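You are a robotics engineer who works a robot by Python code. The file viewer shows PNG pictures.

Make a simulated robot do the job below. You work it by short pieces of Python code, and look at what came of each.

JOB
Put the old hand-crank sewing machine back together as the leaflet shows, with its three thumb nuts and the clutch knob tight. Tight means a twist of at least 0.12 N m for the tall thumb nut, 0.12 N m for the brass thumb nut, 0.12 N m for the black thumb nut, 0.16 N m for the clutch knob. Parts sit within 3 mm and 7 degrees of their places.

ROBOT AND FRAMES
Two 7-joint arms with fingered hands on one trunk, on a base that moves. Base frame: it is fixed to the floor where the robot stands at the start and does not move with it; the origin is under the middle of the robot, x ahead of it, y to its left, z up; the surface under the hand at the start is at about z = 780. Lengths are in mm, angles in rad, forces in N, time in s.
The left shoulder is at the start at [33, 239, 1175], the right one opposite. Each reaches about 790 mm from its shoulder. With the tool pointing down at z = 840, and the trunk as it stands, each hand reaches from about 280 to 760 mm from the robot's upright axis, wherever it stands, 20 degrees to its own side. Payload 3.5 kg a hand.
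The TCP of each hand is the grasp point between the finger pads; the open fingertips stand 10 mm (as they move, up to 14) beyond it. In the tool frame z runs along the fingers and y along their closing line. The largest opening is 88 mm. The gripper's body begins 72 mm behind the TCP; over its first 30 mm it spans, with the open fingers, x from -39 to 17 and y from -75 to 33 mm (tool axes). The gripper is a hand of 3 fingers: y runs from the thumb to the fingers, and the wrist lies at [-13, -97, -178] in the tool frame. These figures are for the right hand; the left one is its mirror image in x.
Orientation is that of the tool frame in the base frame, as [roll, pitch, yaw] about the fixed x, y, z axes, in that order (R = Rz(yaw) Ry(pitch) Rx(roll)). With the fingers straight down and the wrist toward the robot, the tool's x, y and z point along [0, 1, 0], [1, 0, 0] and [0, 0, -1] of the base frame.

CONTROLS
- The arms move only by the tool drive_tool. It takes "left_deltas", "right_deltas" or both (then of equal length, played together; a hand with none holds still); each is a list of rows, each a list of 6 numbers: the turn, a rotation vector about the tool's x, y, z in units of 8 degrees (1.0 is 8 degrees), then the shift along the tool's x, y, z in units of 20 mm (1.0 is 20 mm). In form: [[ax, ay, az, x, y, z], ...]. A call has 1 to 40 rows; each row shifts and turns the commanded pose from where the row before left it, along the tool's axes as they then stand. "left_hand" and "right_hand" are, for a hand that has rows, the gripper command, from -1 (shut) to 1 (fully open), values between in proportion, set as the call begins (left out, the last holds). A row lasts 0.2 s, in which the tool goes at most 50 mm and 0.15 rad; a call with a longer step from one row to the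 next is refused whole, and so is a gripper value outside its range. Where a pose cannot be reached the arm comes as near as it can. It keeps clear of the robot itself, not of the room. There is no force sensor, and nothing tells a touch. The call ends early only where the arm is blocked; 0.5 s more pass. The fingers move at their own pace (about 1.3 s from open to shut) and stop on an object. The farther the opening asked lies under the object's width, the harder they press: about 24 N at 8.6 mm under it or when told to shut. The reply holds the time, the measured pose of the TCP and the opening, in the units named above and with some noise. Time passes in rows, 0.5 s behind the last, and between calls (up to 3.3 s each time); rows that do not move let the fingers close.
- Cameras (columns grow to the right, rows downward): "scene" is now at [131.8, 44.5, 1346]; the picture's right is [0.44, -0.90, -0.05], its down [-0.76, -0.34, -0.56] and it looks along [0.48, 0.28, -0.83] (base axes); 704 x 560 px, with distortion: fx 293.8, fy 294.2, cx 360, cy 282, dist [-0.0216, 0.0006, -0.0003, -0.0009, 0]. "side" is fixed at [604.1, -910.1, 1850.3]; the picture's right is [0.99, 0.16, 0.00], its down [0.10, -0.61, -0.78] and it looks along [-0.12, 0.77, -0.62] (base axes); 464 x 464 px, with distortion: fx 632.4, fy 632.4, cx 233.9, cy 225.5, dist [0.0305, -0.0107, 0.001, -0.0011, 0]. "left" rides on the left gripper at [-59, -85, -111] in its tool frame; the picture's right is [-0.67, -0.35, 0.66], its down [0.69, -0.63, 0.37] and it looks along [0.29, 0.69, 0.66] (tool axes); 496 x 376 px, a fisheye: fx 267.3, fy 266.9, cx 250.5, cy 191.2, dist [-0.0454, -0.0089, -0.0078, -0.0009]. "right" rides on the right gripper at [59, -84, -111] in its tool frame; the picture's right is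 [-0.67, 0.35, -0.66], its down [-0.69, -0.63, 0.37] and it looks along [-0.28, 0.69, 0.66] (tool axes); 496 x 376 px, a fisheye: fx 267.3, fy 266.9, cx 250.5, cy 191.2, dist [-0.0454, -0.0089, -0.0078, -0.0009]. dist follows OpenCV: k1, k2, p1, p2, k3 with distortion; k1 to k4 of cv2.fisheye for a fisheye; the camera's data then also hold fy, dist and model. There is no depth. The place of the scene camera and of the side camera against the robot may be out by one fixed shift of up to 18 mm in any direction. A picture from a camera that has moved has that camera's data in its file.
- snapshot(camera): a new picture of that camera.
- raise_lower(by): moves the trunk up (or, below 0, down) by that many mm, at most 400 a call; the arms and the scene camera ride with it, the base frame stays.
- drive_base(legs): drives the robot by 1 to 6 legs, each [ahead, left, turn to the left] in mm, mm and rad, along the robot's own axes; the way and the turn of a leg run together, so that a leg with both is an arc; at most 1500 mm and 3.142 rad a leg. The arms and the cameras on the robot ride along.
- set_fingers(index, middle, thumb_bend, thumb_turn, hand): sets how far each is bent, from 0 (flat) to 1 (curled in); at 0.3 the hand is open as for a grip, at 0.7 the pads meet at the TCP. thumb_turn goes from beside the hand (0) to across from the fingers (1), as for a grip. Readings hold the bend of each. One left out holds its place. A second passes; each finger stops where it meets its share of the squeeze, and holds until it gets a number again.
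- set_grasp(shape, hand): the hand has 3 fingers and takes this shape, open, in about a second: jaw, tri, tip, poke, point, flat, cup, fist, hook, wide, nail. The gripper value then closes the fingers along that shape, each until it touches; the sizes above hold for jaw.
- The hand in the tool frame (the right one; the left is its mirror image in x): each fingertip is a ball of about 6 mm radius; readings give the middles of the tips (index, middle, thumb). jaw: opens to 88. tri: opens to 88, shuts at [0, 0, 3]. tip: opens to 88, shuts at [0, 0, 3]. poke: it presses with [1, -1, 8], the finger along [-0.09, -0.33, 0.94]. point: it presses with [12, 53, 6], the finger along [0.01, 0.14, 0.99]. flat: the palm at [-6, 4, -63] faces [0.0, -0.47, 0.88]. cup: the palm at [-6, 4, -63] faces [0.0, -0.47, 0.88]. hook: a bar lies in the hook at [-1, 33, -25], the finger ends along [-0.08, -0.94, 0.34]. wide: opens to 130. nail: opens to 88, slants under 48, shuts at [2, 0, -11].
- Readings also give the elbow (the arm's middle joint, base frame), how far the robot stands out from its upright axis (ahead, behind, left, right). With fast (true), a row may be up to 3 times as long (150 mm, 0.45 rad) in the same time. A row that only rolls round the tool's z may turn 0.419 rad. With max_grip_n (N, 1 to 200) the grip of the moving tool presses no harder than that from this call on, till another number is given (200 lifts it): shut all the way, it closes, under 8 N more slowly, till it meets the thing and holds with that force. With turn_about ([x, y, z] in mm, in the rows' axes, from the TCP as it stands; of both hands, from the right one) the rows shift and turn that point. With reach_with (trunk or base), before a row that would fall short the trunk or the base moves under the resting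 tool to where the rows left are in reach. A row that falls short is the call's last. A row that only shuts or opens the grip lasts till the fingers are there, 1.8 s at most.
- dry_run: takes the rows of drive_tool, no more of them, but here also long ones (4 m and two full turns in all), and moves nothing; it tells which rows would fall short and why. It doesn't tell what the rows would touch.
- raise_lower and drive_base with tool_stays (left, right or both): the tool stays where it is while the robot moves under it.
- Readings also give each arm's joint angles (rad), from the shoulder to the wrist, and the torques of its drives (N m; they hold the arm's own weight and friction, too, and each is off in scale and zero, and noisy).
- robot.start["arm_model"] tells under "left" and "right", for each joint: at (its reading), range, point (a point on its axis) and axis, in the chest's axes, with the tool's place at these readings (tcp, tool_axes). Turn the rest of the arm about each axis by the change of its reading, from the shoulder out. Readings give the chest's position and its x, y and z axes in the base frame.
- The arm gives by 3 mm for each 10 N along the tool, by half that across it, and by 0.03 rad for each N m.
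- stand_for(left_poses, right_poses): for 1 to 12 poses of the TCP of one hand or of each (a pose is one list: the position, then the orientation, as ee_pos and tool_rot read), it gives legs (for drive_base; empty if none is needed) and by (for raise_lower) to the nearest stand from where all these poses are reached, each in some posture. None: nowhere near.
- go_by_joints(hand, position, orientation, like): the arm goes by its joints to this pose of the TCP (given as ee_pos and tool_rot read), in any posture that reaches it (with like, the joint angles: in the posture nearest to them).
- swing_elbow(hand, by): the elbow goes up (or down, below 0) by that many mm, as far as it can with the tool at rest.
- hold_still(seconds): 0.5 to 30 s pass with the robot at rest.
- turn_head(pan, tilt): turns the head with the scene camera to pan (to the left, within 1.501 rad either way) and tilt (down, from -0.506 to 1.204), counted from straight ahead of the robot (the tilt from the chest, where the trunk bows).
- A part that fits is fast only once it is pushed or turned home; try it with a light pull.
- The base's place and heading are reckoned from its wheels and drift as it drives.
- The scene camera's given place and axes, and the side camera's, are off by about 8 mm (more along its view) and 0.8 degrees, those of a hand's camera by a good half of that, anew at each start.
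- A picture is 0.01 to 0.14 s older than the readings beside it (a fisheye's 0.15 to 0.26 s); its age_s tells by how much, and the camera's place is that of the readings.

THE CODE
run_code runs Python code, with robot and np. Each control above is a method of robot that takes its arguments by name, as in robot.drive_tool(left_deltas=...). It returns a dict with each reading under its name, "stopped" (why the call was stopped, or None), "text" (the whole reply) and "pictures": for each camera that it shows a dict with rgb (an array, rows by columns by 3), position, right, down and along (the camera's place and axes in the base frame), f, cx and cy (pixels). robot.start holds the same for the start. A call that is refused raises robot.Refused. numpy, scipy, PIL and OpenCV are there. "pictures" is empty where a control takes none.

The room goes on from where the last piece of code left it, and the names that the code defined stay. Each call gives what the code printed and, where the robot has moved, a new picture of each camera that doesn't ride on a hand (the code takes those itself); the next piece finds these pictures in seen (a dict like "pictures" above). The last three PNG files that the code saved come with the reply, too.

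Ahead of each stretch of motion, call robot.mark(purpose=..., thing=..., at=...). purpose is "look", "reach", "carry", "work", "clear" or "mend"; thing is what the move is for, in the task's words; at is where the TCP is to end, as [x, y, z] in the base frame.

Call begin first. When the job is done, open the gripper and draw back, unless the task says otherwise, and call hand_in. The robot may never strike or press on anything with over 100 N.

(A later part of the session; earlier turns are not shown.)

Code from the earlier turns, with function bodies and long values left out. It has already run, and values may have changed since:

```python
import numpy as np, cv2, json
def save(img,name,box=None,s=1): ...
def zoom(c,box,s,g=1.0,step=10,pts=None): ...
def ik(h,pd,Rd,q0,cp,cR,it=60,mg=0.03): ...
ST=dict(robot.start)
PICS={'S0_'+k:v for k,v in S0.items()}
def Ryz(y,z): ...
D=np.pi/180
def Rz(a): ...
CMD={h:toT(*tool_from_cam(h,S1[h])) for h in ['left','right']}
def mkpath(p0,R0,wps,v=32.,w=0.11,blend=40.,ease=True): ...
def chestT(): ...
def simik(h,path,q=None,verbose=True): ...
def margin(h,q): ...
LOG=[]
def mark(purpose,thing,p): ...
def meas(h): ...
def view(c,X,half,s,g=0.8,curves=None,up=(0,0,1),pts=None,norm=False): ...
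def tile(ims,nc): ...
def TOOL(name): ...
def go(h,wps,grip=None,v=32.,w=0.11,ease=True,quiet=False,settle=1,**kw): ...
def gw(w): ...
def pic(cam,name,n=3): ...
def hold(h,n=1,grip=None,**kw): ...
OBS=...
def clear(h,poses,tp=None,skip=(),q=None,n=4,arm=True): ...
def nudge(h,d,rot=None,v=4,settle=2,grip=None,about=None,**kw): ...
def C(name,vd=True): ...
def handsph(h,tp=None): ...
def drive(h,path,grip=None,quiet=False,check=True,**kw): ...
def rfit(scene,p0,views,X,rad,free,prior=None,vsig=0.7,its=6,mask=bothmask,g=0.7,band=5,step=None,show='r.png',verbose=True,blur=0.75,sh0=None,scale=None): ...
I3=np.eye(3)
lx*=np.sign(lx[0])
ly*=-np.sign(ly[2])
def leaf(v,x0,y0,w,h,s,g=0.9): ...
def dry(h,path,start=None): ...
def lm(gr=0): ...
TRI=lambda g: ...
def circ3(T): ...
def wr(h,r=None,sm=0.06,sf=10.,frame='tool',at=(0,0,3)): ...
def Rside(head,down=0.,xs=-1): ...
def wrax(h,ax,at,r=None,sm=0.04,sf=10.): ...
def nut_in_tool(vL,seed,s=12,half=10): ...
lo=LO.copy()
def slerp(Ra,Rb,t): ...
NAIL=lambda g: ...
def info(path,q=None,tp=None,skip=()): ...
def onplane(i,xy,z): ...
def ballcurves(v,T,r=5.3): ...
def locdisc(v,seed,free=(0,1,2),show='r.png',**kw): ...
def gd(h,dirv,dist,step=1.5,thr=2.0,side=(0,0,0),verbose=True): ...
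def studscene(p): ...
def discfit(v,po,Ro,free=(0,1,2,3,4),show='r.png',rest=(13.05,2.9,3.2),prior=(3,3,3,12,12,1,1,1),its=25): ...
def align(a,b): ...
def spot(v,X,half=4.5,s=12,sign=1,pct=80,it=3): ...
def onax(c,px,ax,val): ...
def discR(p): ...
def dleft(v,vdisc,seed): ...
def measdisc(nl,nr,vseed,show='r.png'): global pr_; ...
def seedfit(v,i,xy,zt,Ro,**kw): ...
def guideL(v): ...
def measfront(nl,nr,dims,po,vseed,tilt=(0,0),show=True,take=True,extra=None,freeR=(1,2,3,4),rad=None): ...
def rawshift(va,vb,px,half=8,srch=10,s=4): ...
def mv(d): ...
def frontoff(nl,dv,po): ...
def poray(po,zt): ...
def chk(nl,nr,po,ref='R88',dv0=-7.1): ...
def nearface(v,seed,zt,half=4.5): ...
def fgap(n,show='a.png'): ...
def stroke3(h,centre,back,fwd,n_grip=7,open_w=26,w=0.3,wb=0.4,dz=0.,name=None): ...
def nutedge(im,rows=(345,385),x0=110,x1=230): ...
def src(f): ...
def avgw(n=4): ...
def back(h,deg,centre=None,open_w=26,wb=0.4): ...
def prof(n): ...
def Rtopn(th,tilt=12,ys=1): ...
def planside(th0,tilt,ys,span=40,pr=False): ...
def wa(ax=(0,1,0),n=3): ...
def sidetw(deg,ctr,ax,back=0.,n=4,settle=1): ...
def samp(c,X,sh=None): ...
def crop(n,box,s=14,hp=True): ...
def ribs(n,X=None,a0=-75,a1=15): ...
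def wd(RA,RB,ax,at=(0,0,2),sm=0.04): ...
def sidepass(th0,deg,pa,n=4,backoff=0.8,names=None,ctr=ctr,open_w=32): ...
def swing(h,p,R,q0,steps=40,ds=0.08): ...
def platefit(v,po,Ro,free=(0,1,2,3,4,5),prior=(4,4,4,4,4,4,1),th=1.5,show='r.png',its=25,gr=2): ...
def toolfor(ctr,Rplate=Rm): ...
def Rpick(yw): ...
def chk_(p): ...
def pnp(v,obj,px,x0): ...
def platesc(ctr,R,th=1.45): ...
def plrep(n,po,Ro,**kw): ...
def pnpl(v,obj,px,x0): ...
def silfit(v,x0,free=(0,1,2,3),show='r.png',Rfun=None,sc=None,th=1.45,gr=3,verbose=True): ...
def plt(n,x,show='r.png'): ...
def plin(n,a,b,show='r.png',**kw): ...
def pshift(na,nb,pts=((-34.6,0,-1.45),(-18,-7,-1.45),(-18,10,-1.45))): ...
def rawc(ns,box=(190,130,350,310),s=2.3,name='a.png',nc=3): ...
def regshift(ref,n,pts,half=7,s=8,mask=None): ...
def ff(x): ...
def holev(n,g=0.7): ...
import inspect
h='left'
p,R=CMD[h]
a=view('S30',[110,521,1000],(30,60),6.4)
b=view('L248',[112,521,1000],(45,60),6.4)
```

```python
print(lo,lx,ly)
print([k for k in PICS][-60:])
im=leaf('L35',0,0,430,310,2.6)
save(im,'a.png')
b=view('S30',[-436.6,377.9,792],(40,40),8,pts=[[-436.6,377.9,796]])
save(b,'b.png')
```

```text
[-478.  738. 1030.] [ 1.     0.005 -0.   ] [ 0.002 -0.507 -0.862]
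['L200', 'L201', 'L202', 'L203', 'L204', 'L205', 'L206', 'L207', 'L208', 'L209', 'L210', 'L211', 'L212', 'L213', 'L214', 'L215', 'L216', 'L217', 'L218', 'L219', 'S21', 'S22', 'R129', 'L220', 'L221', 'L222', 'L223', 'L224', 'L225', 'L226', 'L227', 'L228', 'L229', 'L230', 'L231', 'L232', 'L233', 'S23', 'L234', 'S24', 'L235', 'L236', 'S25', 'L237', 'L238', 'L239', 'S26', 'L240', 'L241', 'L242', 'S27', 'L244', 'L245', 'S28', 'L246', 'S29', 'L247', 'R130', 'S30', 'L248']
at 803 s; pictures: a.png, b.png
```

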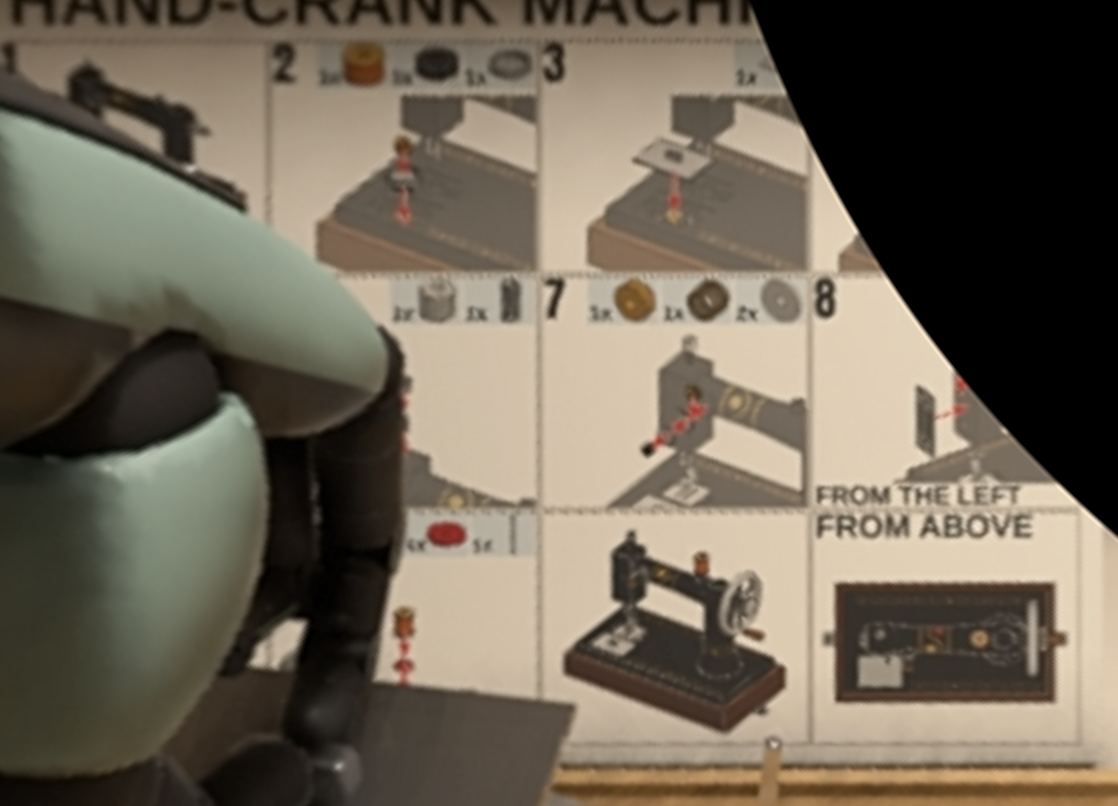

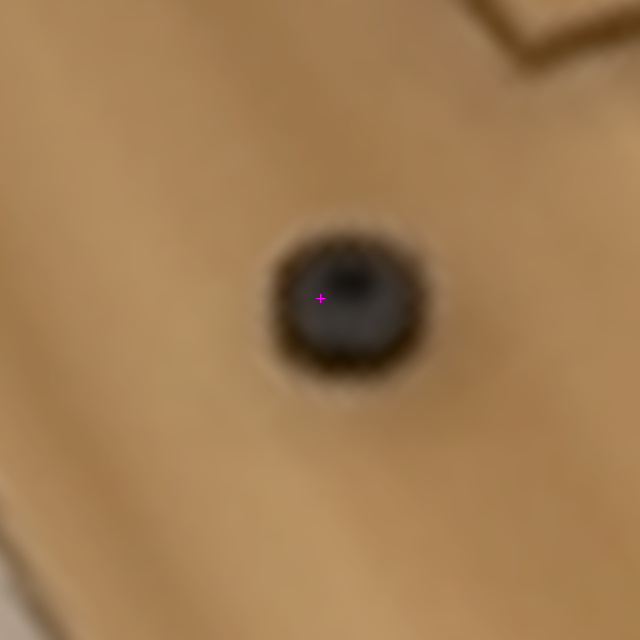

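```python
for i,(hh,(p,R),st) in enumerate(LOG):
    if hh=='left' and np.hypot(p[0]+436.6,p[1]-377.9)<25:
        yw=np.degrees(np.arctan2(R[1,1],R[0,1]))
        print(i,st['clock'],p.round(1),'yaw',round(yw,1),'z',R[:,2].round(2),st['left_joint angles'],st.get('left_opening',None))
print([k for k in ST])
for k,c in PICS.items():
    if c.get('cam')=='left' and c.get('ep')==1 and 'cmd' in c:
        p=c['cmd'][0]
        if np.hypot(p[0]+436.6,p[1]-377.9)<120: print(k,c['st']['clock'],p.round(1))
```

```text
29 80.3 [-420.  385.  890.] yaw 125.0 z [-0.09 -0.06 -0.99] [0.841, 1.923, -1.386, 2.136, 0.895, -0.953, 1.908] None
243 474.9 [-437.9  377.6  795. ] yaw 125.0 z [ 0.  0. -1.] [0.023, 1.66, -0.693, 1.897, 0.599, -0.766, 1.948] None
244 475.7 [-437.9  377.6  792.8] yaw 125.0 z [ 0.  0. -1.] [0.023, 1.653, -0.693, 1.892, 0.597, -0.766, 1.944] None
245 477.5 [-437.9  377.6  790.3] yaw 125.0 z [ 0.  0. -1.] [0.024, 1.637, -0.695, 1.887, 0.59, -0.773, 1.944] None
246 478.3 [-433.4  384.4  788.5] yaw 125.0 z [ 0.  0. -1.] [0.051, 1.616, -0.7, 1.878, 0.613, -0.796, 1.923] None
247 478.8 [-432.6  386.9  788.5] yaw 125.0 z [ 0.  0. -1.] [0.059, 1.609, -0.702, 1.876, 0.621, -0.803, 1.915] None
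248 480.4 [-432.2  387.1  788.9] yaw 125.0 z [ 0.  0. -1.] [0.061, 1.609, -0.702, 1.878, 0.621, -0.805, 1.916] None
249 481.5 [-432.2  387.1  808.9] yaw 125.0 z [ 0.  0. -1.] [0.056, 1.676, -0.686, 1.916, 0.665, -0.798, 1.92] None
250 482.4 [-432.2  387.1  808.9] yaw 125.0 z [ 0.  0. -1.] [0.056, 1.676, -0.688, 1.916, 0.665, -0.798, 1.92] None
['stopped', 'text', 'clock', 'left_ee_pos', 'left_tool_rot', 'left_width', 'left_shape', 'left_bend', 'left_fingertips', 'left_joint angles', 'left_joint torques', 'left_elbow', 'right_ee_pos', 'right_tool_rot', 'right_width', 'right_shape', 'right_bend', 'right_fingertips', 'right_joint angles', 'right_joint torques', 'right_elbow', 'trunk travel left (down, up)', 'robot x, y, heading', 'stands out', 'chest position', 'chest axes', 'head pan, tilt', 'pictures', 'arm_model', "left joints allow a turn about the tool's z of", "right joints allow a turn about the tool's z of", 'left hand out of reach, approached as far as the arm can']
L19 62.6 [-503.  359.  832.]
L21 83.1 [-472.5  372.4  828. ]
L22 87.5 [-466.7  372.9  824.8]
L57 202.0 [-485.5  433.1  814. ]
L58 203.2 [-485.4  431.5  798.5]
L59 205.7 [-486.3  433.3  799.7]
L60 207.2 [-484.3  431.3  813.7]
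L78 261.2 [-393.8  420.1  829.5]
L79 262.7 [-392.3  422.   808.2]
L80 263.8 [-392.8  421.3  808.2]
L81 266.7 [-392.8  421.3  830.2]
L125 468.9 [-386.1  356.1  797. ]
L126 470.2 [-385.7  356.8  785. ]
L127 471.1 [-387.   356.1  784. ]
L128 473.2 [-387.6  355.7  782.2]
L129 474.9 [-437.9  377.6  795. ]
L130 477.5 [-437.9  377.6  790.3]
L131 478.3 [-433.4  384.4  788.5]
L132 478.8 [-432.6  386.9  788.5]
L133 480.4 [-432.2  387.1  788.9]
L134 481.5 [-432.2  387.1  808.9]
L135 482.4 [-432.2  387.1  808.9]
at 803 s; pictures: none, as the robot has not moved
```

```python
for i,(hh,(p,R),st) in enumerate(LOG):
    if hh=='left' and 520<st['clock']<625:
        yw=np.degrees(np.arctan2(R[1,1],R[0,1]))
        print(i,st['clock'],p.round(1),'y',R[:,1].round(2),'z',R[:,2].round(2),st['left_joint angles'],st['left_width'],st['left_shape'],st['left_fingertips'])
```

```text
.997, 0.283, -2.053, 2.082, 0.471, -1.796, 1.239] 6.2 tri [[-7.4, 7.9, 4.2], [7.2, 10.2, 3.0], [0.0, -12.0, 3.1]]
275 522.3 [ 196.2  477.9 1024.2] y [ 0.98  0.02 -0.17] z [-0.02  1.    0.02] [1.997, 0.283, -2.054, 2.079, 0.466, -1.791, 1.239] 7.7 tri [[-7.4, 7.9, 4.2], [7.1, 10.8, 2.4], [0.1, -11.9, 2.3]]
276 523.3 [ 196.2  476.4 1024.2] y [ 0.98  0.02 -0.17] z [-0.02  1.    0.02] [2.012, 0.279, -2.061, 2.08, 0.478, -1.792, 1.251] 21.4 tri [[-8.2, 17.3, 4.3], [6.6, 18.4, 4.1], [0.7, -18.7, 2.8]]
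277 529.0 [-136.6  388.   809.3] y [0.57 0.82 0.  ] z [ 0.  0. -1.] [1.279, 1.384, -1.969, 2.234, 0.222, -0.604, 1.618] 27.2 tri [[-8.9, 19.8, 3.3], [7.2, 19.7, 3.9], [-0.1, -19.6, 2.3]]
278 530.3 [-134.2  389.8  798.4] y [0.57 0.82 0.  ] z [ 0.  0. -1.] [1.257, 1.342, -1.967, 2.196, 0.182, -0.607, 1.658] 27.2 tri [[-8.9, 19.8, 3.3], [7.0, 20.8, 2.1], [-0.1, -19.6, 2.3]]
279 531.5 [-134.9  389.3  797.9] y [0.57 0.82 0.  ] z [ 0.  0. -1.] [1.257, 1.344, -1.97, 2.196, 0.183, -0.606, 1.655] 14.1 tri [[-7.6, 11.2, 2.7], [6.9, 12.2, 3.6], [0.2, -16.2, 3.4]]
280 532.7 [-134.9  389.3  825.9] y [0.57 0.82 0.  ] z [ 0.  0. -1.] [1.347, 1.405, -1.998, 2.267, 0.276, -0.607, 1.599] 13.8 tri [[-6.2, 10.8, 4.5], [6.9, 12.2, 3.6], [0.2, -16.2, 3.4]]
281 538.7 [ 197.6  452.8 1024.7] y [1.   0.01 0.09] z [-0.01  1.   -0.  ] [1.796, 0.305, -1.974, 2.103, 0.33, -1.99, 1.381] 11.7 tri [[-6.2, 10.8, 4.5], [6.9, 12.2, 3.6], [-1.4, -16.2, 3.0]]
282 539.3 [ 198.8  452.8 1024.1] y [1.   0.01 0.09] z [-0.01  1.   -0.  ] [1.794, 0.302, -1.974, 2.1, 0.33, -1.99, 1.379] 14.0 tri [[-6.2, 10.8, 4.5], [8.2, 11.7, 4.4], [-0.3, -16.3, 2.0]]
283 539.9 [ 199.8  452.8 1023.3] y [1.   0.01 0.09] z [-0.01  1.   -0.  ] [1.813, 0.297, -1.977, 2.101, 0.349, -1.997, 1.396] 11.6 tri [[-6.2, 10.8, 4.5], [8.2, 11.7, 4.4], [1.4, -15.8, 3.3]]
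284 540.5 [ 199.9  454.3 1023.6] y [1.   0.01 0.09] z [-0.01  1.   -0.  ] [1.817, 0.297, -1.977, 2.101, 0.349, -1.993, 1.395] 11.5 tri [[-6.2, 10.8, 4.5], [8.2, 11.7, 4.4], [1.4, -15.8, 3.3]]
285 540.9 [ 199.9  455.8 1023.6] y [1.   0.01 0.09] z [-0.01  1.   -0.  ] [1.817, 0.297, -1.979, 2.098, 0.346, -1.99, 1.395] 11.5 tri [[-6.2, 10.8, 4.5], [8.2, 11.7, 4.4], [1.4, -15.8, 3.3]]
286 541.3 [ 199.9  457.3 1023.6] y [1.   0.01 0.09] z [-0.01  1.   -0.  ] [1.819, 0.298, -1.979, 2.096, 0.346, -1.984, 1.395] 11.5 tri [[-6.2, 10.8, 4.5], [8.2, 11.7, 4.4], [1.4, -15.8, 3.3]]
287 541.9 [ 199.9  458.8 1023.6] y [1.   0.01 0.09] z [-0.01  1.   -0.  ] [1.82, 0.3, -1.981, 2.093, 0.342, -1.979, 1.395] 11.5 tri [[-6.2, 10.8, 4.5], [8.2, 11.7, 4.4], [1.4, -15.8, 3.3]]
288 542.3 [ 199.5  459.8 1023.6] y [1.   0.01 0.09] z [-0.01  1.   -0.  ] [1.822, 0.304, -1.983, 2.094, 0.339, -1.974, 1.396] 11.4 tri [[-6.2, 10.8, 4.5], [8.2, 11.7, 4.4], [1.4, -15.8, 3.3]]
289 542.8 [ 199.5  460.8 1023.6] y [1.   0.01 0.09] z [-0.01  1.   -0.  ] [1.824, 0.305, -1.984, 2.091, 0.337, -1.969, 1.395] 11.4 tri [[-6.2, 10.8, 4.5], [8.2, 11.7, 4.4], [1.4, -15.8, 3.3]]
290 548.0 [ 195.1  461.2 1024.5] y [-0.71 -0.01 -0.71] z [-0.01  1.   -0.  ] [1.965, -0.075, -1.723, 1.527, 2.096, -2.569, -0.518] 13.1 tri [[-7.0, 11.7, 3.4], [8.2, 11.4, 3.4], [0.3, -16.0, 2.8]]
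291 552.0 [ 196.9  462.4 1025. ] y [0.17 0.   0.98] z [-0.01  1.   -0.  ] [0.757, 0.103, -1.304, 1.641, -1.049, -1.702, 1.894] 26.9 tri [[-8.6, 18.5, 2.5], [7.3, 19.4, 3.8], [0.6, -20.2, 2.9]]
292 553.2 [ 196.9  462.4 1025. ] y [0.17 0.   0.98] z [-0.01  1.   -0.  ] [0.759, 0.103, -1.306, 1.641, -1.047, -1.702, 1.89] 14.0 tri [[-7.1, 11.7, 4.1], [8.3, 11.8, 3.8], [0.9, -15.9, 3.5]]
293 556.7 [ 196.9  463.  1025. ] y [-0.71 -0.01 -0.71] z [-0.01  1.   -0.  ] [1.981, -0.082, -1.737, 1.517, 2.077, -2.522, -0.557] 14.9 tri [[-8.4, 11.6, 3.1], [8.3, 12.2, 2.6], [0.4, -15.6, 1.9]]
294 560.6 [ 196.9  463.  1025. ] y [0.17 0.   0.98] z [-0.01  1.   -0.  ] [0.737, 0.103, -1.281, 1.646, -1.089, -1.665, 1.88] 26.4 tri [[-8.6, 19.1, 2.5], [7.4, 19.6, 3.8], [-0.5, -20.4, 2.1]]
295 561.8 [ 196.9  463.  1025. ] y [0.17 0.   0.98] z [-0.01  1.   -0.  ] [0.737, 0.101, -1.285, 1.646, -1.087, -1.665, 1.876] 15.7 tri [[-7.4, 13.2, 3.5], [7.8, 11.3, 2.9], [-0.3, -15.2, 2.3]]
296 565.3 [ 196.9  463.6 1025. ] y [-0.71 -0.01 -0.71] z [-0.01  1.   -0.  ] [1.95, -0.08, -1.724, 1.508, 2.072, -2.562, -0.541] 15.8 tri [[-6.9, 12.2, 3.3], [7.6, 11.4, 3.4], [2.0, -14.9, 2.5]]
297 569.2 [ 196.9  463.6 1025. ] y [0.17 0.   0.98] z [-0.01  1.   -0.  ] [0.749, 0.105, -1.292, 1.642, -1.066, -1.681, 1.892] 26.4 tri [[-7.0, 19.5, 2.6], [7.4, 19.1, 2.6], [-0.5, -20.1, 1.4]]
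298 570.2 [ 196.9  463.6 1025. ] y [0.17 0.   0.98] z [-0.01  1.   -0.  ] [0.75, 0.105, -1.292, 1.642, -1.065, -1.681, 1.887] 16.5 tri [[-8.3, 12.8, 3.4], [8.7, 12.6, 3.1], [0.1, -14.5, 1.8]]
299 573.7 [ 196.9  464.2 1025. ] y [-0.71 -0.01 -0.71] z [-0.01  1.   -0.  ] [1.972, -0.082, -1.738, 1.511, 2.07, -2.524, -0.559] 13.9 tri [[-7.4, 11.7, 3.5], [8.7, 12.6, 3.1], [-0.4, -16.3, 2.6]]
300 577.6 [ 196.9  464.2 1025. ] y [0.17 0.   0.98] z [-0.01  1.   -0.  ] [0.73, 0.096, -1.278, 1.632, -1.103, -1.656, 1.883] 24.7 tri [[-8.2, 19.4, 4.0], [7.8, 20.0, 3.0], [0.1, -19.7, 3.4]]
301 578.7 [ 196.9  464.2 1025. ] y [0.17 0.   0.98] z [-0.01  1.   -0.  ] [0.731, 0.096, -1.278, 1.632, -1.101, -1.656, 1.88] 13.6 tri [[-8.2, 13.0, 2.8], [7.0, 13.0, 2.9], [0.0, -13.8, 3.1]]
302 582.2 [ 196.9  464.7 1025. ] y [-0.71 -0.01 -0.71] z [-0.01  1.   -0.  ] [1.951, -0.079, -1.721, 1.51, 2.073, -2.569, -0.538] 12.7 tri [[-8.2, 11.9, 3.5], [7.0, 13.3, 2.5], [0.0, -13.8, 3.1]]
303 586.1 [ 196.9  464.7 1025. ] y [0.17 0.   0.98] z [-0.01  1.   -0.  ] [0.749, 0.105, -1.288, 1.641, -1.073, -1.676, 1.892] 27.6 tri [[-7.5, 19.1, 3.4], [7.5, 19.7, 2.3], [0.4, -20.3, 1.7]]
304 587.3 [ 196.9  464.7 1025. ] y [0.17 0.   0.98] z [-0.01  1.   -0.  ] [0.75, 0.105, -1.29, 1.642, -1.072, -1.676, 1.888] 16.6 tri [[-6.6, 12.7, 2.7], [7.5, 12.4, 2.5], [0.0, -15.4, 1.3]]
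305 590.8 [ 196.9  465.1 1025. ] y [-0.71 -0.01 -0.71] z [-0.01  1.   -0.  ] [1.972, -0.08, -1.735, 1.51, 2.063, -2.52, -0.565] 16.0 tri [[-7.7, 12.1, 3.0], [7.5, 12.4, 2.5], [1.3, -14.5, 2.7]]
306 597.2 [ 197.2  465.1 1024.7] y [0.17 0.   0.98] z [-0.01  1.   -0.  ] [0.728, 0.098, -1.272, 1.637, -1.105, -1.642, 1.874] 27.0 tri [[-8.0, 18.8, 2.9], [6.5, 19.2, 3.4], [0.1, -20.1, 1.6]]
307 598.5 [ 197.2  465.1 1024.7] y [0.17 0.   0.98] z [-0.01  1.   -0.  ] [0.73, 0.098, -1.272, 1.637, -1.105, -1.642, 1.871] 15.6 tri [[-8.7, 12.0, 3.1], [7.3, 12.7, 3.0], [-0.4, -14.4, 1.9]]
308 602.0 [ 197.2  465.5 1024.7] y [-0.71 -0.01 -0.71] z [-0.01  1.   -0.  ] [1.948, -0.075, -1.716, 1.513, 2.073, -2.573, -0.539] 14.2 tri [[-8.7, 12.0, 3.1], [8.1, 13.2, 2.8], [0.9, -14.1, 1.5]]
309 607.9 [ 197.4  465.5 1024.5] y [0.17 0.   0.98] z [-0.01  1.   -0.  ] [0.764, 0.11, -1.3, 1.644, -1.045, -1.695, 1.897] 25.3 tri [[-7.6, 19.4, 3.4], [8.0, 20.2, 4.3], [0.4, -20.2, 2.1]]
310 609.1 [ 197.4  465.5 1024.5] y [0.17 0.   0.98] z [-0.01  1.   -0.  ] [0.764, 0.11, -1.3, 1.644, -1.044, -1.695, 1.894] 13.8 tri [[-8.3, 13.0, 4.3], [8.1, 12.7, 3.2], [-0.7, -15.3, 1.6]]
311 612.6 [ 197.3  466.  1024.5] y [-0.71 -0.01 -0.71] z [-0.01  1.   -0.  ] [1.95, -0.08, -1.721, 1.504, 2.066, -2.553, -0.557] 13.8 tri [[-8.3, 13.0, 4.3], [8.1, 12.7, 3.2], [4.2, -14.2, 1.7]]
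312 618.0 [ 197.3  466.  1024.5] y [0.17 0.   0.98] z [-0.01  1.   -0.  ] [0.752, 0.108, -1.288, 1.641, -1.066, -1.672, 1.887] 26.7 tri [[-7.1, 20.2, 4.4], [7.9, 19.8, 2.7], [-0.3, -20.5, 2.5]]
313 618.8 [ 197.3  438.  1024.5] y [0.17 0.   0.98] z [-0.01  1.   -0.  ] [0.716, 0.094, -1.333, 1.691, -1.073, -1.728, 1.855] 26.7 tri [[-7.1, 20.2, 4.4], [7.9, 19.8, 2.7], [-0.3, -20.5, 2.5]]
314 623.7 [ 196.3  467.4 1032.3] y [1.   0.   0.07] z [ 0.07  0.21 -0.98] [1.555, 0.606, -1.178, 1.77, 1.709, -1.066, 0.168] 31.0 tip [[0.1, 20.6, 2.7], [7.7, -3.9, -40.1], [0.5, -21.1, 3.4]]
315 624.4 [ 197.5  469.5 1025. ] y [1.   0.   0.07] z [ 0.07  0.21 -0.98] [1.541, 0.597, -1.183, 1.759, 1.695, -1.056, 0.157] 31.0 tip [[0.1, 20.6, 2.7], [7.7, -3.9, -40.1], [0.5, -21.1, 3.4]]
at 803 s; pictures: none, as the robot has not moved
```

```python
def ring(c,R,ax=(0,0,1),n=60):
    ax=np.array(ax,float); e1=np.cross(ax,[.3,.5,.8]); e1/=np.linalg.norm(e1); e2=np.cross(ax,e1)
    t=np.linspace(0,2*np.pi,n,endpoint=False); return np.array(c,float)+R*(np.outer(np.cos(t),e1)+np.outer(np.sin(t),e2))
ims=[]
for n in ['L128','L129','L134','L135','L78','L144']:
    try:
        ims.append(view(n,[-436.6,377.9,792],18,11,curves=[ring([-436.6,377.9,796],9.6),ring([-436.6,377.9,787.5],9.6)]))
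    except Exception as e: print(n,e)
save(tile(ims,3),'a.png')
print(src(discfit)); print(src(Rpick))
```

```text
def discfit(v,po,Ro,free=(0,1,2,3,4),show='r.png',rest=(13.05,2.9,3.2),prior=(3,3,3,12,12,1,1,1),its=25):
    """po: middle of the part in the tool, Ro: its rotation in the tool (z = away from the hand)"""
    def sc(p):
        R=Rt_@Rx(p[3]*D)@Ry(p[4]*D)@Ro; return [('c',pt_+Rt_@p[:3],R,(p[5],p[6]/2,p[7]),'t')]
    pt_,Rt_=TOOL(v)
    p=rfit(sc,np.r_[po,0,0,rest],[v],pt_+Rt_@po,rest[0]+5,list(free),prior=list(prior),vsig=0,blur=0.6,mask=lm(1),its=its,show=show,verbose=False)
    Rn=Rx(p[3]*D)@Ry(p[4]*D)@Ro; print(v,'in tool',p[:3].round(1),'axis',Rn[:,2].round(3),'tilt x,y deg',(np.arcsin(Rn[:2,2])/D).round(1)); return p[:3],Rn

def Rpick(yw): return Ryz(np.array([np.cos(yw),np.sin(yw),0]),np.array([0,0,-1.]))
at 803 s; pictures: a.png
```

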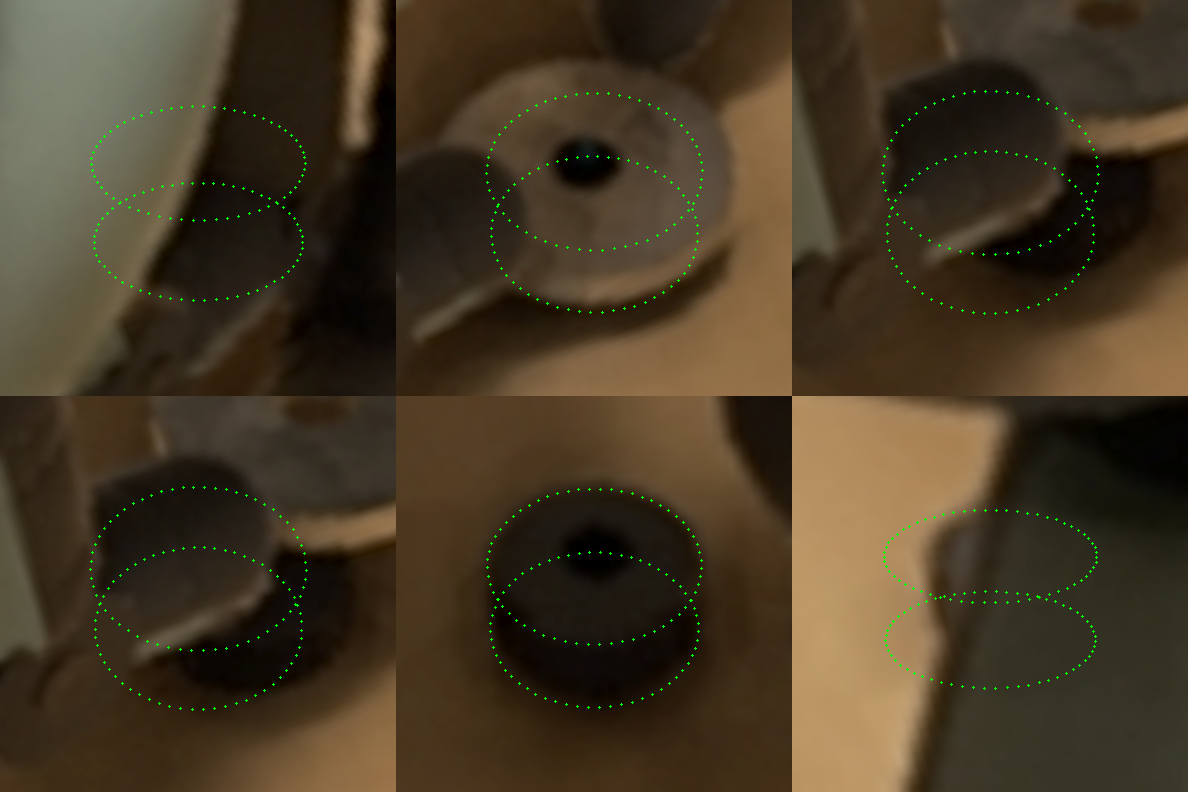

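```python
R0=Ryz(np.array([0,1.,0]),np.array([1.,0,0]))
Pn=np.array([103.,522.3,1035.])
q0=np.array(ST['left_joint angles'])
cp,cR=chestT()
q,ok,pts=ik('left',Pn,R0,q0,cp,cR); print(q.round(2),ok)
for sg in (1,-1):
    qq=q.copy()
    for a in range(0,200,5):
        qq,ok,pts=ik('left',Pn,R0@Rz(sg*a*D),qq,cp,cR)
        if a%15==0 or not ok: print(sg*a,ok,qq.round(2),'mg %.2f'%margin('left',qq).min(),'elb',pts[3].round(),'wr',pts[5].round())
        if not ok: break
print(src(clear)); print(OBS.keys())
```

```text
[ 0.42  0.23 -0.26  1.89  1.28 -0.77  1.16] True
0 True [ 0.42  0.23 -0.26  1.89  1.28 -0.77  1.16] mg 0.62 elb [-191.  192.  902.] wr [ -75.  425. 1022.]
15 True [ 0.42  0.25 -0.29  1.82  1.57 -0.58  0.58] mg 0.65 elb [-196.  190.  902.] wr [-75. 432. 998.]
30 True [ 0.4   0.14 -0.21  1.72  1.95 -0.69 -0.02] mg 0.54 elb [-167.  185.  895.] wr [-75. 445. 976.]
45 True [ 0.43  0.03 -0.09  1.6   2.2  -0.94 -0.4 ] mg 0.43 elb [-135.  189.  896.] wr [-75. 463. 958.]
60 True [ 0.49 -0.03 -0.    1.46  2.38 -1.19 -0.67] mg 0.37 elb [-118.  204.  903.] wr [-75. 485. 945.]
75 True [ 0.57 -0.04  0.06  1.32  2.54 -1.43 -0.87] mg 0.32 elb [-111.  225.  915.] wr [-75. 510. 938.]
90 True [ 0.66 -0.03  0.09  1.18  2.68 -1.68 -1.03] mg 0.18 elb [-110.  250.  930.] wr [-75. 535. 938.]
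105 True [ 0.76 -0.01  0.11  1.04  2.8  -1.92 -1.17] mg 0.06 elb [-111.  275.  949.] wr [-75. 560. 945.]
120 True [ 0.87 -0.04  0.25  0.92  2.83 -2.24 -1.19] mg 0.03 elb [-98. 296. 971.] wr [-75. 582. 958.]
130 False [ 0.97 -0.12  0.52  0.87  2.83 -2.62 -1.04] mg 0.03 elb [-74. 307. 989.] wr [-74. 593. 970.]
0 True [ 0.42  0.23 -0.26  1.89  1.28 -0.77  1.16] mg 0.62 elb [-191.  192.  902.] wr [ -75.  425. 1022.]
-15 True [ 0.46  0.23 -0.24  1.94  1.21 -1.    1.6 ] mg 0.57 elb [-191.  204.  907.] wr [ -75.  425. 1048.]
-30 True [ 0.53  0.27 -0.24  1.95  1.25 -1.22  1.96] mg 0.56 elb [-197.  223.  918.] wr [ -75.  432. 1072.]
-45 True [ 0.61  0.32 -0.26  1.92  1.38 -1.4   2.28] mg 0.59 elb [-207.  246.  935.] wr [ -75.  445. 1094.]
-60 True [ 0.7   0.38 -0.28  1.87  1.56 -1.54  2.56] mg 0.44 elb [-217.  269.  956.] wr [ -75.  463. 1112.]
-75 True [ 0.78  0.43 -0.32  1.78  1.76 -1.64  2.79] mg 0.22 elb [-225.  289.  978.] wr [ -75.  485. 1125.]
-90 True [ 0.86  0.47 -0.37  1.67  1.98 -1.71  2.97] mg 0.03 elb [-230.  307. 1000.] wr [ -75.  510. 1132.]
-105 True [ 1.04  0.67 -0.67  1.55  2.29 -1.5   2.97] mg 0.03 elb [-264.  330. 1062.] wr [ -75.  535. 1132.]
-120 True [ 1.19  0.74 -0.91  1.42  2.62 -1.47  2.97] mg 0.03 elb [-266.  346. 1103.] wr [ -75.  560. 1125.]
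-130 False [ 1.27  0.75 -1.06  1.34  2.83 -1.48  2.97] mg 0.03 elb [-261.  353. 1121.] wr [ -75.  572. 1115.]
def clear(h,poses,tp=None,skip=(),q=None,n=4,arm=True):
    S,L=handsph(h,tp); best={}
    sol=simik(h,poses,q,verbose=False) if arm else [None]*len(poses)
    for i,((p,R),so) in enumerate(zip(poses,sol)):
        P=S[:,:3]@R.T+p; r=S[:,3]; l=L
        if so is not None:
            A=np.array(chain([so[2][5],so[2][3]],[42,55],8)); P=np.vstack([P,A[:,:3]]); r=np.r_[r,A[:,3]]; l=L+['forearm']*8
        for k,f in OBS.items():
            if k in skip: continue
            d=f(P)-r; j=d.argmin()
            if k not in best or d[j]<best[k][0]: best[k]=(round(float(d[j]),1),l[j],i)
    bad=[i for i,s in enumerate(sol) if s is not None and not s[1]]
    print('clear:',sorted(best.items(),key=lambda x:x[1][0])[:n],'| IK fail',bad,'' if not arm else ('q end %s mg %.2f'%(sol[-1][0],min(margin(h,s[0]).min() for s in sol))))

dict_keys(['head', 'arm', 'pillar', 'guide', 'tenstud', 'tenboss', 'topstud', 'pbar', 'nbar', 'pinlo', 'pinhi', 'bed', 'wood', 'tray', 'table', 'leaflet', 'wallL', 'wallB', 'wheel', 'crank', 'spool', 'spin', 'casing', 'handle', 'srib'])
at 803 s; pictures: none, as the robot has not moved
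```

```python
R125=Rpick(125*D)
p,R=CMD[h]
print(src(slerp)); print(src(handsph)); print(np.array(TRI))
wps=[([70,518,997],R,16),([-20,490,955],slerp(R,R125,0.25)),([-190,470,900],slerp(R,R125,0.7)),([-400,398,850],R125),([-433.5,383,813],R125,14)]
path=mkpath(p,R,wps,v=36,w=0.11)
qe=info(path,tp=TRI)
print(dry(h,path))
```

```text
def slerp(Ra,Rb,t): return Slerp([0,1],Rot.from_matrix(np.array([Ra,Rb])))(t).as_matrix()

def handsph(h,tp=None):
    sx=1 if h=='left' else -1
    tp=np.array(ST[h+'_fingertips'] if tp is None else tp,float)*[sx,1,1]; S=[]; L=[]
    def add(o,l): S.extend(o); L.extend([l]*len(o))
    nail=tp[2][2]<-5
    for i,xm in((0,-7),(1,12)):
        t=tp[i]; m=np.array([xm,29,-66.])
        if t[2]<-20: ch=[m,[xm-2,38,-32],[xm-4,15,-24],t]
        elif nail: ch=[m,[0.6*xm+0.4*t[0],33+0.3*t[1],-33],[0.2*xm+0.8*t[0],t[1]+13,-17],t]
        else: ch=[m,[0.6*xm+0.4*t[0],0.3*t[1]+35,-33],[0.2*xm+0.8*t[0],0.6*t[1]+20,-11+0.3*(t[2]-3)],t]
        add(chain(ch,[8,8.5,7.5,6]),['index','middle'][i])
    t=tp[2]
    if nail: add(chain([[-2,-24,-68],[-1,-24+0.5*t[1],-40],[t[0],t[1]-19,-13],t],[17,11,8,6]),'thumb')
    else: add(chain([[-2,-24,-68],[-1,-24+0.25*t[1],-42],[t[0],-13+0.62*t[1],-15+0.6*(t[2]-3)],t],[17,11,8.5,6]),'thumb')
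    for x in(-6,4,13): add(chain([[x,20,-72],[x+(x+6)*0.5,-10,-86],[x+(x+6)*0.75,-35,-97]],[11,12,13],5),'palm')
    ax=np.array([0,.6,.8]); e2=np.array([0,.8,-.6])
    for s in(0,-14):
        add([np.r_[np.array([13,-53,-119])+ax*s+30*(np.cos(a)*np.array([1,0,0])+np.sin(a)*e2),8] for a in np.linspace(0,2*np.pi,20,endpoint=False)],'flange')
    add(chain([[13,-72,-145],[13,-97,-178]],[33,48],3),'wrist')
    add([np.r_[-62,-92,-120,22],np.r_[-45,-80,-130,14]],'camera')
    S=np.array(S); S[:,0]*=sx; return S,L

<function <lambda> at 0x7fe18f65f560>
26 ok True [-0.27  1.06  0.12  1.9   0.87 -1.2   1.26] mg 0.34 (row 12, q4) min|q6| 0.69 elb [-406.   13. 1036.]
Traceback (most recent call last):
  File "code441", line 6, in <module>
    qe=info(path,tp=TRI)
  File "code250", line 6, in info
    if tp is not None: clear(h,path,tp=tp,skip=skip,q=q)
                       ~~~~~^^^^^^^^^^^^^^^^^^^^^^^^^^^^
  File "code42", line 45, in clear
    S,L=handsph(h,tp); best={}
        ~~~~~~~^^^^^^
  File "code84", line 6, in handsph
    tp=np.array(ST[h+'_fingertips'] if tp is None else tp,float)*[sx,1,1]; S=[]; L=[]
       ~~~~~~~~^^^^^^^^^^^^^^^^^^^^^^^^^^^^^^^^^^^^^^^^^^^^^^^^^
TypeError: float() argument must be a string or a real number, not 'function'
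at 803 s; pictures: none, as the robot has not moved
```

```python
print(TRI(26))
qe=info(path,tp=TRI(26))
print(dry(h,path))
for i,(pp,RR) in enumerate(path):
    if i%3==0: print(i,pp.round(),simik(h,path,verbose=False)[i][2][3].round())
```

```text
[[-6.8, 13.0, 3.2], [6.9, 13.0, 3.2], [0, -13.0, 2.3]]
26 ok True [-0.27  1.06  0.12  1.9   0.87 -1.2   1.26] mg 0.34 (row 12, q4) min|q6| 0.69 elb [-406.   13. 1036.]
clear: [('head', (5.8, 'middle', 0)), ('crank', (5.9, 'thumb', 17)), ('tray', (15.8, 'index', 25)), ('table', (20.8, 'index', 25))] | IK fail [] q end [-0.274  1.063  0.117  1.898  0.87  -1.202  1.262] mg 0.34
every row is in reach
0 [106. 522. 999.] [-190.  178.  896.]
3 [ 61. 515. 992.] [-225.  164.  899.]
6 [ -8. 494. 961.] [-280.  137.  914.]
9 [-79. 483. 936.] [-327.  124.  942.]
12 [-152.  474.  912.] [-362.  118.  973.]
15 [-236.  454.  889.] [-389.   94. 1003.]
18 [-332.  421.  866.] [-407.   52. 1030.]
21 [-407.  395.  841.] [-410.   25. 1041.]
24 [-431.  384.  815.] [-406.   14. 1037.]
at 803 s; pictures: scene, side
```

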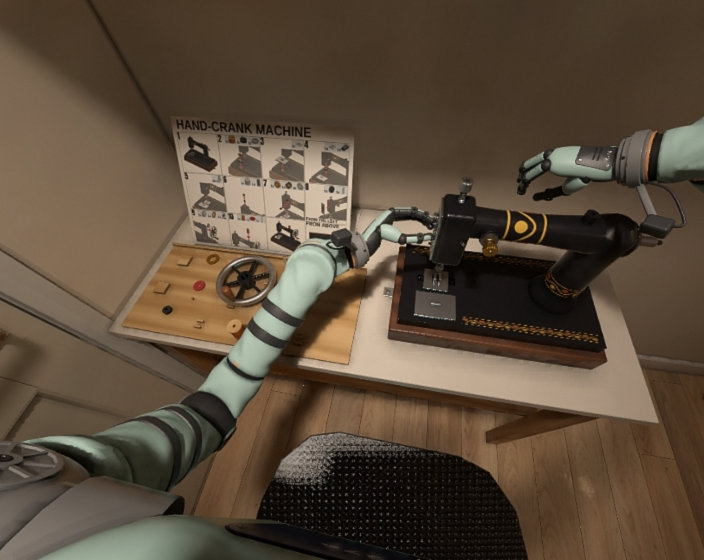

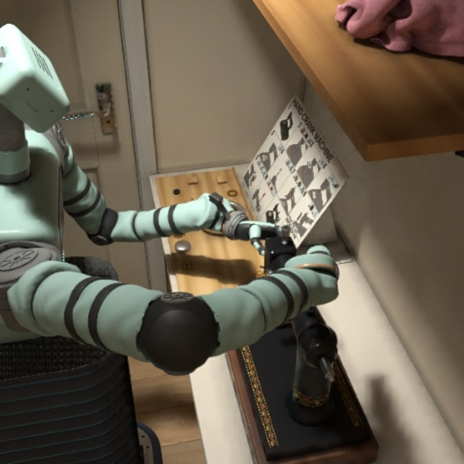

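```python
R120=Rpick(120*D)
p,R=CMD[h]
wps=[([70,518,998],R,16),([-20,490,965],slerp(R,R120,0.25)),([-200,460,925],slerp(R,R120,0.7)),([-390,400,880],R120),([-433.5,383,835],R120,22),([-433.5,383,811],R120,12)]
path=mkpath(p,R,wps,v=36,w=0.11); path+=[path[-1]]*2
qe=info(path,tp=TRI(40))
s=simik(h,path,verbose=False)
print(min(o[2][3][0] for o in s))
mark('reach','black thumb nut',[-433.5,383,811])
drive(h,path[:3],quiet=True)
drive(h,path[3:],grip=gw(27))
pic('left','L249')
X=[-433.5,383,792]
save(view('L249',X,30,12,curves=[ring([-433.5,383,796],9.6),ring([-433.5,383,787.5],9.6)]),'a.png')
```

```text
28 ok True [-0.29  1.05  0.14  1.88  0.9  -1.14  1.11] mg 0.31 (row 13, q4) min|q6| 0.69 elb [-403.    9. 1033.]
clear: [('head', (6.0, 'middle', 0)), ('tray', (13.8, 'index', 27)), ('table', (18.8, 'index', 27)), ('pinhi', (25.3, 'index', 0))] | IK fail [] q end [-0.286  1.045  0.143  1.88   0.901 -1.138  1.109] mg 0.31
-418.4151181656964
left t 809.8 pos [-433.371  382.718  812.1  ] err [ 0.129 -0.282  1.1  ] rot err deg [ 0.1    0.124 -0.137] w 26.8 q [-0.288, 1.044, 0.145, 1.883, 0.897, -1.138, 1.11] elb [-405.    6. 1033.] chest z 1178.7
at 810 s; pictures: scene, side, a.png
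```

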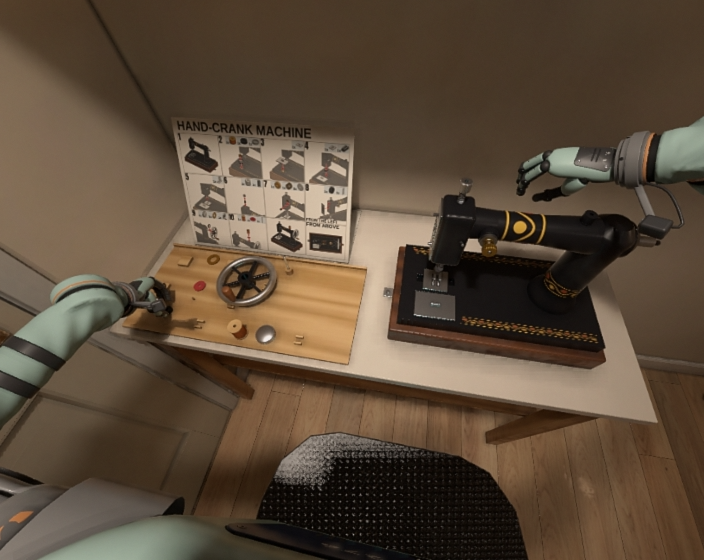

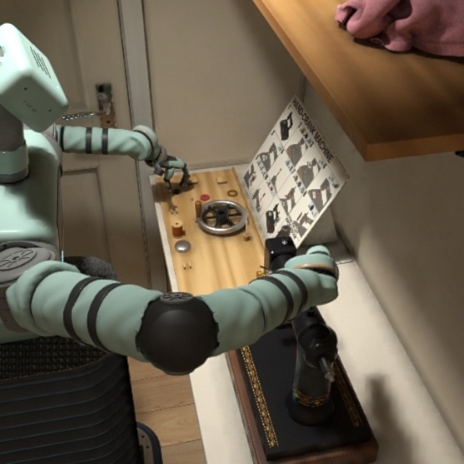

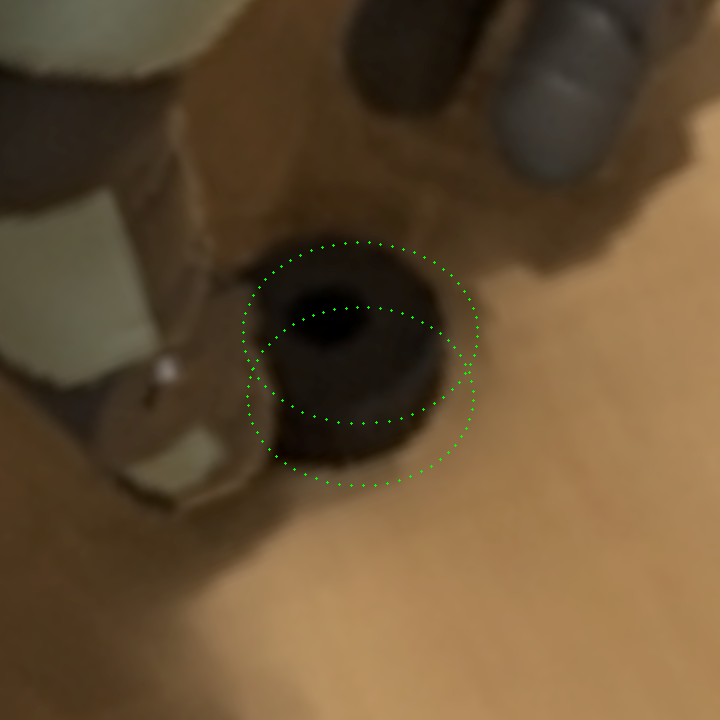

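```python
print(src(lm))
def scn(p): return [('c',np.array([p[0],p[1],p[2]+p[4]/2]),I3,(p[3],p[4]/2,p[5]),'t')]
p=rfit(scn,[-436,384.5,787.5,9.6,8.5,2.8],['L249'],[-436,384.5,792],16,[0,1,3,4],prior=[3,3,1,0.5,1.5,1],vsig=0,mask=lm(1),its=20,blur=0.7)
p78=rfit(scn,[-436.6,377.9,787.5,9.6,8.5,2.8],['L78'],[-436,378,792],16,[0,1,3,4],prior=[3,3,1,0.5,1.5,1],vsig=0,mask=lm(1),its=20,blur=0.7,show='r2.png')
print(TOOL('L249')[0],meas(h)[0],ST['left_fingertips'])
```

```text
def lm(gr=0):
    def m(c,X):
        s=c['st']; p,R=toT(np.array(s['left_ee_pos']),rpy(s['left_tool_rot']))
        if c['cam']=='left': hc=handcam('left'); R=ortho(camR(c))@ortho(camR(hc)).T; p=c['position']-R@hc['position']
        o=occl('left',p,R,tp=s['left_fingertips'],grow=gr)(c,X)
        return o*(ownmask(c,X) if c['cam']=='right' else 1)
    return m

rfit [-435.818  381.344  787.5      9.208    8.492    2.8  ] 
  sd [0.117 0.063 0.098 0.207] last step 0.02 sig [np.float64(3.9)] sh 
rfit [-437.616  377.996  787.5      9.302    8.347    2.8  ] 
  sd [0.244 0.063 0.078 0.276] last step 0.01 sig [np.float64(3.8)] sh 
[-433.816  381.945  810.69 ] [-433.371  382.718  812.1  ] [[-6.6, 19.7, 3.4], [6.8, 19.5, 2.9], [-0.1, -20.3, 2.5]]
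at 810 s; pictures: r.png, r2.png
```

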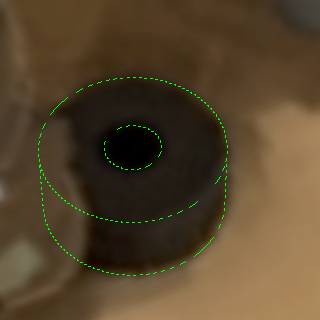

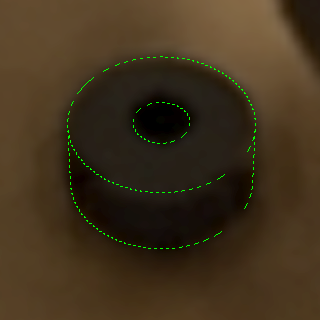

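```python
mark('reach','black thumb nut',[-435.6,382.2,797.3])
go(h,[([-435.6,382.2,805],R120,5),([-435.6,382.2,797.3],R120,4)],ease=False,settle=2)
print(wr(h,frame='table'),ST['left_fingertips'])
pic('left','L250')
p=rfit(scn,[-435.8,381.3,787.5,9.3,8.4,2.8],['L250'],[-436,381.5,792],16,[0,1],prior=[3,3,1,0.5,1.5,1],vsig=0,mask=lm(1),its=20,blur=0.7)
pt,Rt_=TOOL('L250'); print(pt,'nut mid in tool',(np.array([p[0],p[1],791.7])-pt)@Rt_)
```

```text
left t 811.1 pos [-435.782  383.407  798.5  ] err [-0.182  1.207  1.2  ] rot err deg [ 0.1    0.124 -0.137] w 26.8 q [-0.276, 1.023, 0.122, 1.852, 0.869, -1.107, 1.089] elb [-398.    5. 1026.] chest z 1178.7
(array([0. , 0. , 0.1]), array([ 0.024, -0.004,  0.001]), 0.06) [[-6.6, 19.7, 3.4], [6.8, 19.5, 2.9], [-0.1, -20.3, 2.5]]
rfit [-437.145  382.296  787.5      9.3      8.4      2.8  ] 
  sd [0.063 0.074] last step 0.04 sig [np.float64(4.0)] sh 
[-435.433  383.388  797.537] nut mid in tool [ 2.039 -0.097  5.834]
at 811 s; pictures: scene, side, r.png
```

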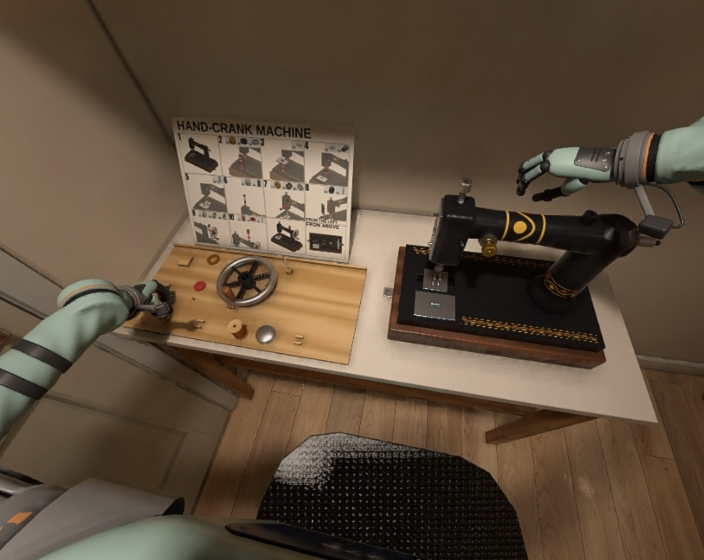

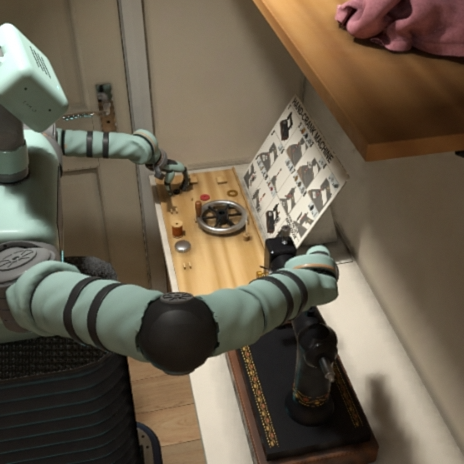

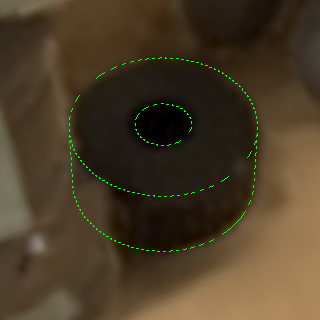

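```python
nudge(h,[-1.6,-1.0,-0.9],settle=1,quiet=True); print(wr(h,frame='table'))
hold(h,4,grip=-1,max_grip_n=5); print(ST['left_fingertips'],circ3(ST['left_fingertips']))
mark('carry','black thumb nut',[95,522,1035])
p,R=CMD[h]
go(h,[(p+[0,0,24],R)],v=8,settle=2)
print(ST['left_fingertips'],circ3(ST['left_fingertips']))
pic('left','L251')
NB=(9.3,8.4,2.8)
po,Ro=discfit('L251',[0,0,5.2],I3,rest=NB)
```

```text
(array([ 0.9, -0.5,  2.5]), array([ 0.   ,  0.018, -0.068]), 0.06)
left t 813.5 pos [-437.641  381.006  798.   ] err [-0.441 -0.194  1.6  ] rot err deg [ 0.1    0.124 -0.137] w 13.2 q [-0.281, 1.023, 0.126, 1.847, 0.871, -1.1, 1.082] elb [-400.    5. 1031.] chest z 1178.7
[[-7.2, 14.3, 2.9], [7.4, 11.9, 3.1], [0.2, -13.1, 3.3]] (array([-1.88,  1.04]), 14.29)
left t 815.0 pos [-437.513  381.919  820.6  ] err [-0.313  0.719  0.2  ] rot err deg [ 0.1    0.124 -0.137] w 13.1 q [-0.304, 1.065, 0.168, 1.894, 0.927, -1.145, 1.108] elb [-409.    3. 1042.] chest z 1178.7
[[-7.2, 14.3, 2.9], [7.4, 11.9, 3.1], [0.2, -13.1, 3.3]] (array([-1.88,  1.04]), 14.29)
L251 in tool [-0.7  1.5  5.8] axis [-0.069  0.167  0.984] tilt x,y deg [-4.   9.6]
at 815 s; pictures: scene, side, r.png
```

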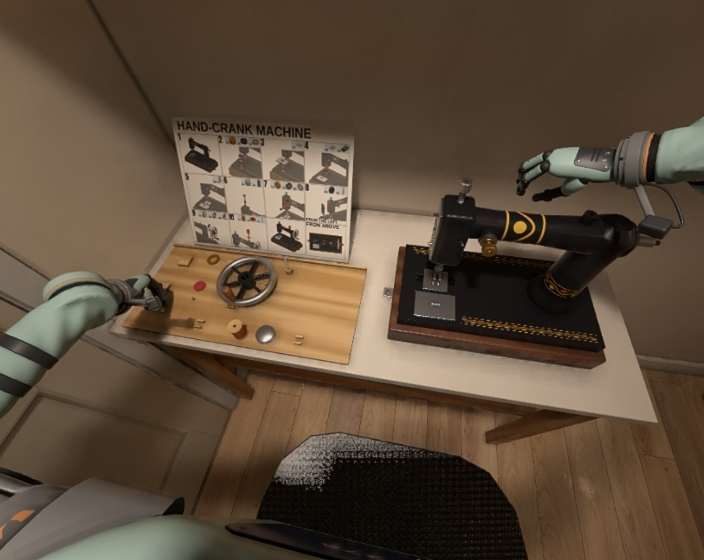

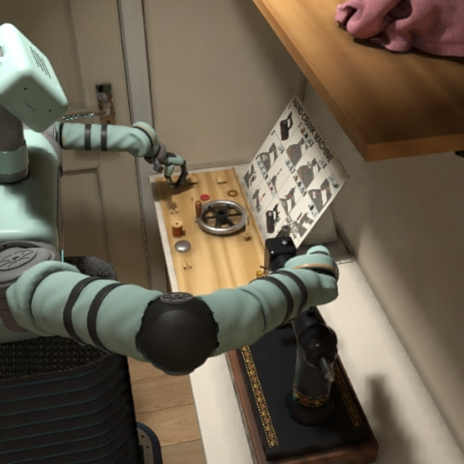

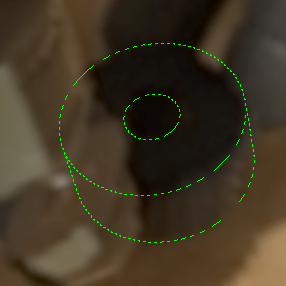

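```python
pic('left','L251',8)
def tv(n,po,half=18,s=16,g=0.5,Ro=I3,rest=None,norm=99.0):
    pt,Rt_=TOOL(n); X=pt+Rt_@np.array(po,float); cu=None
    if rest is not None:
        ax=Rt_@Ro[:,2]; cu=[ring(X-ax*rest[1]/2,rest[0],ax,40),ring(X+ax*rest[1]/2,rest[0],ax,40),ring(X-ax*rest[1]/2,rest[2],ax,16)]
    return view(n,X,half,s,g=g,curves=cu,up=-Rt_[:,2],norm=norm)
save(tile([tv('L251',[0,0.5,5],norm=80),tv('L251',[-0.5,0.5,5.2],rest=NB,norm=80)],2),'a.png')
```

```text
at 815 s; pictures: a.png
```

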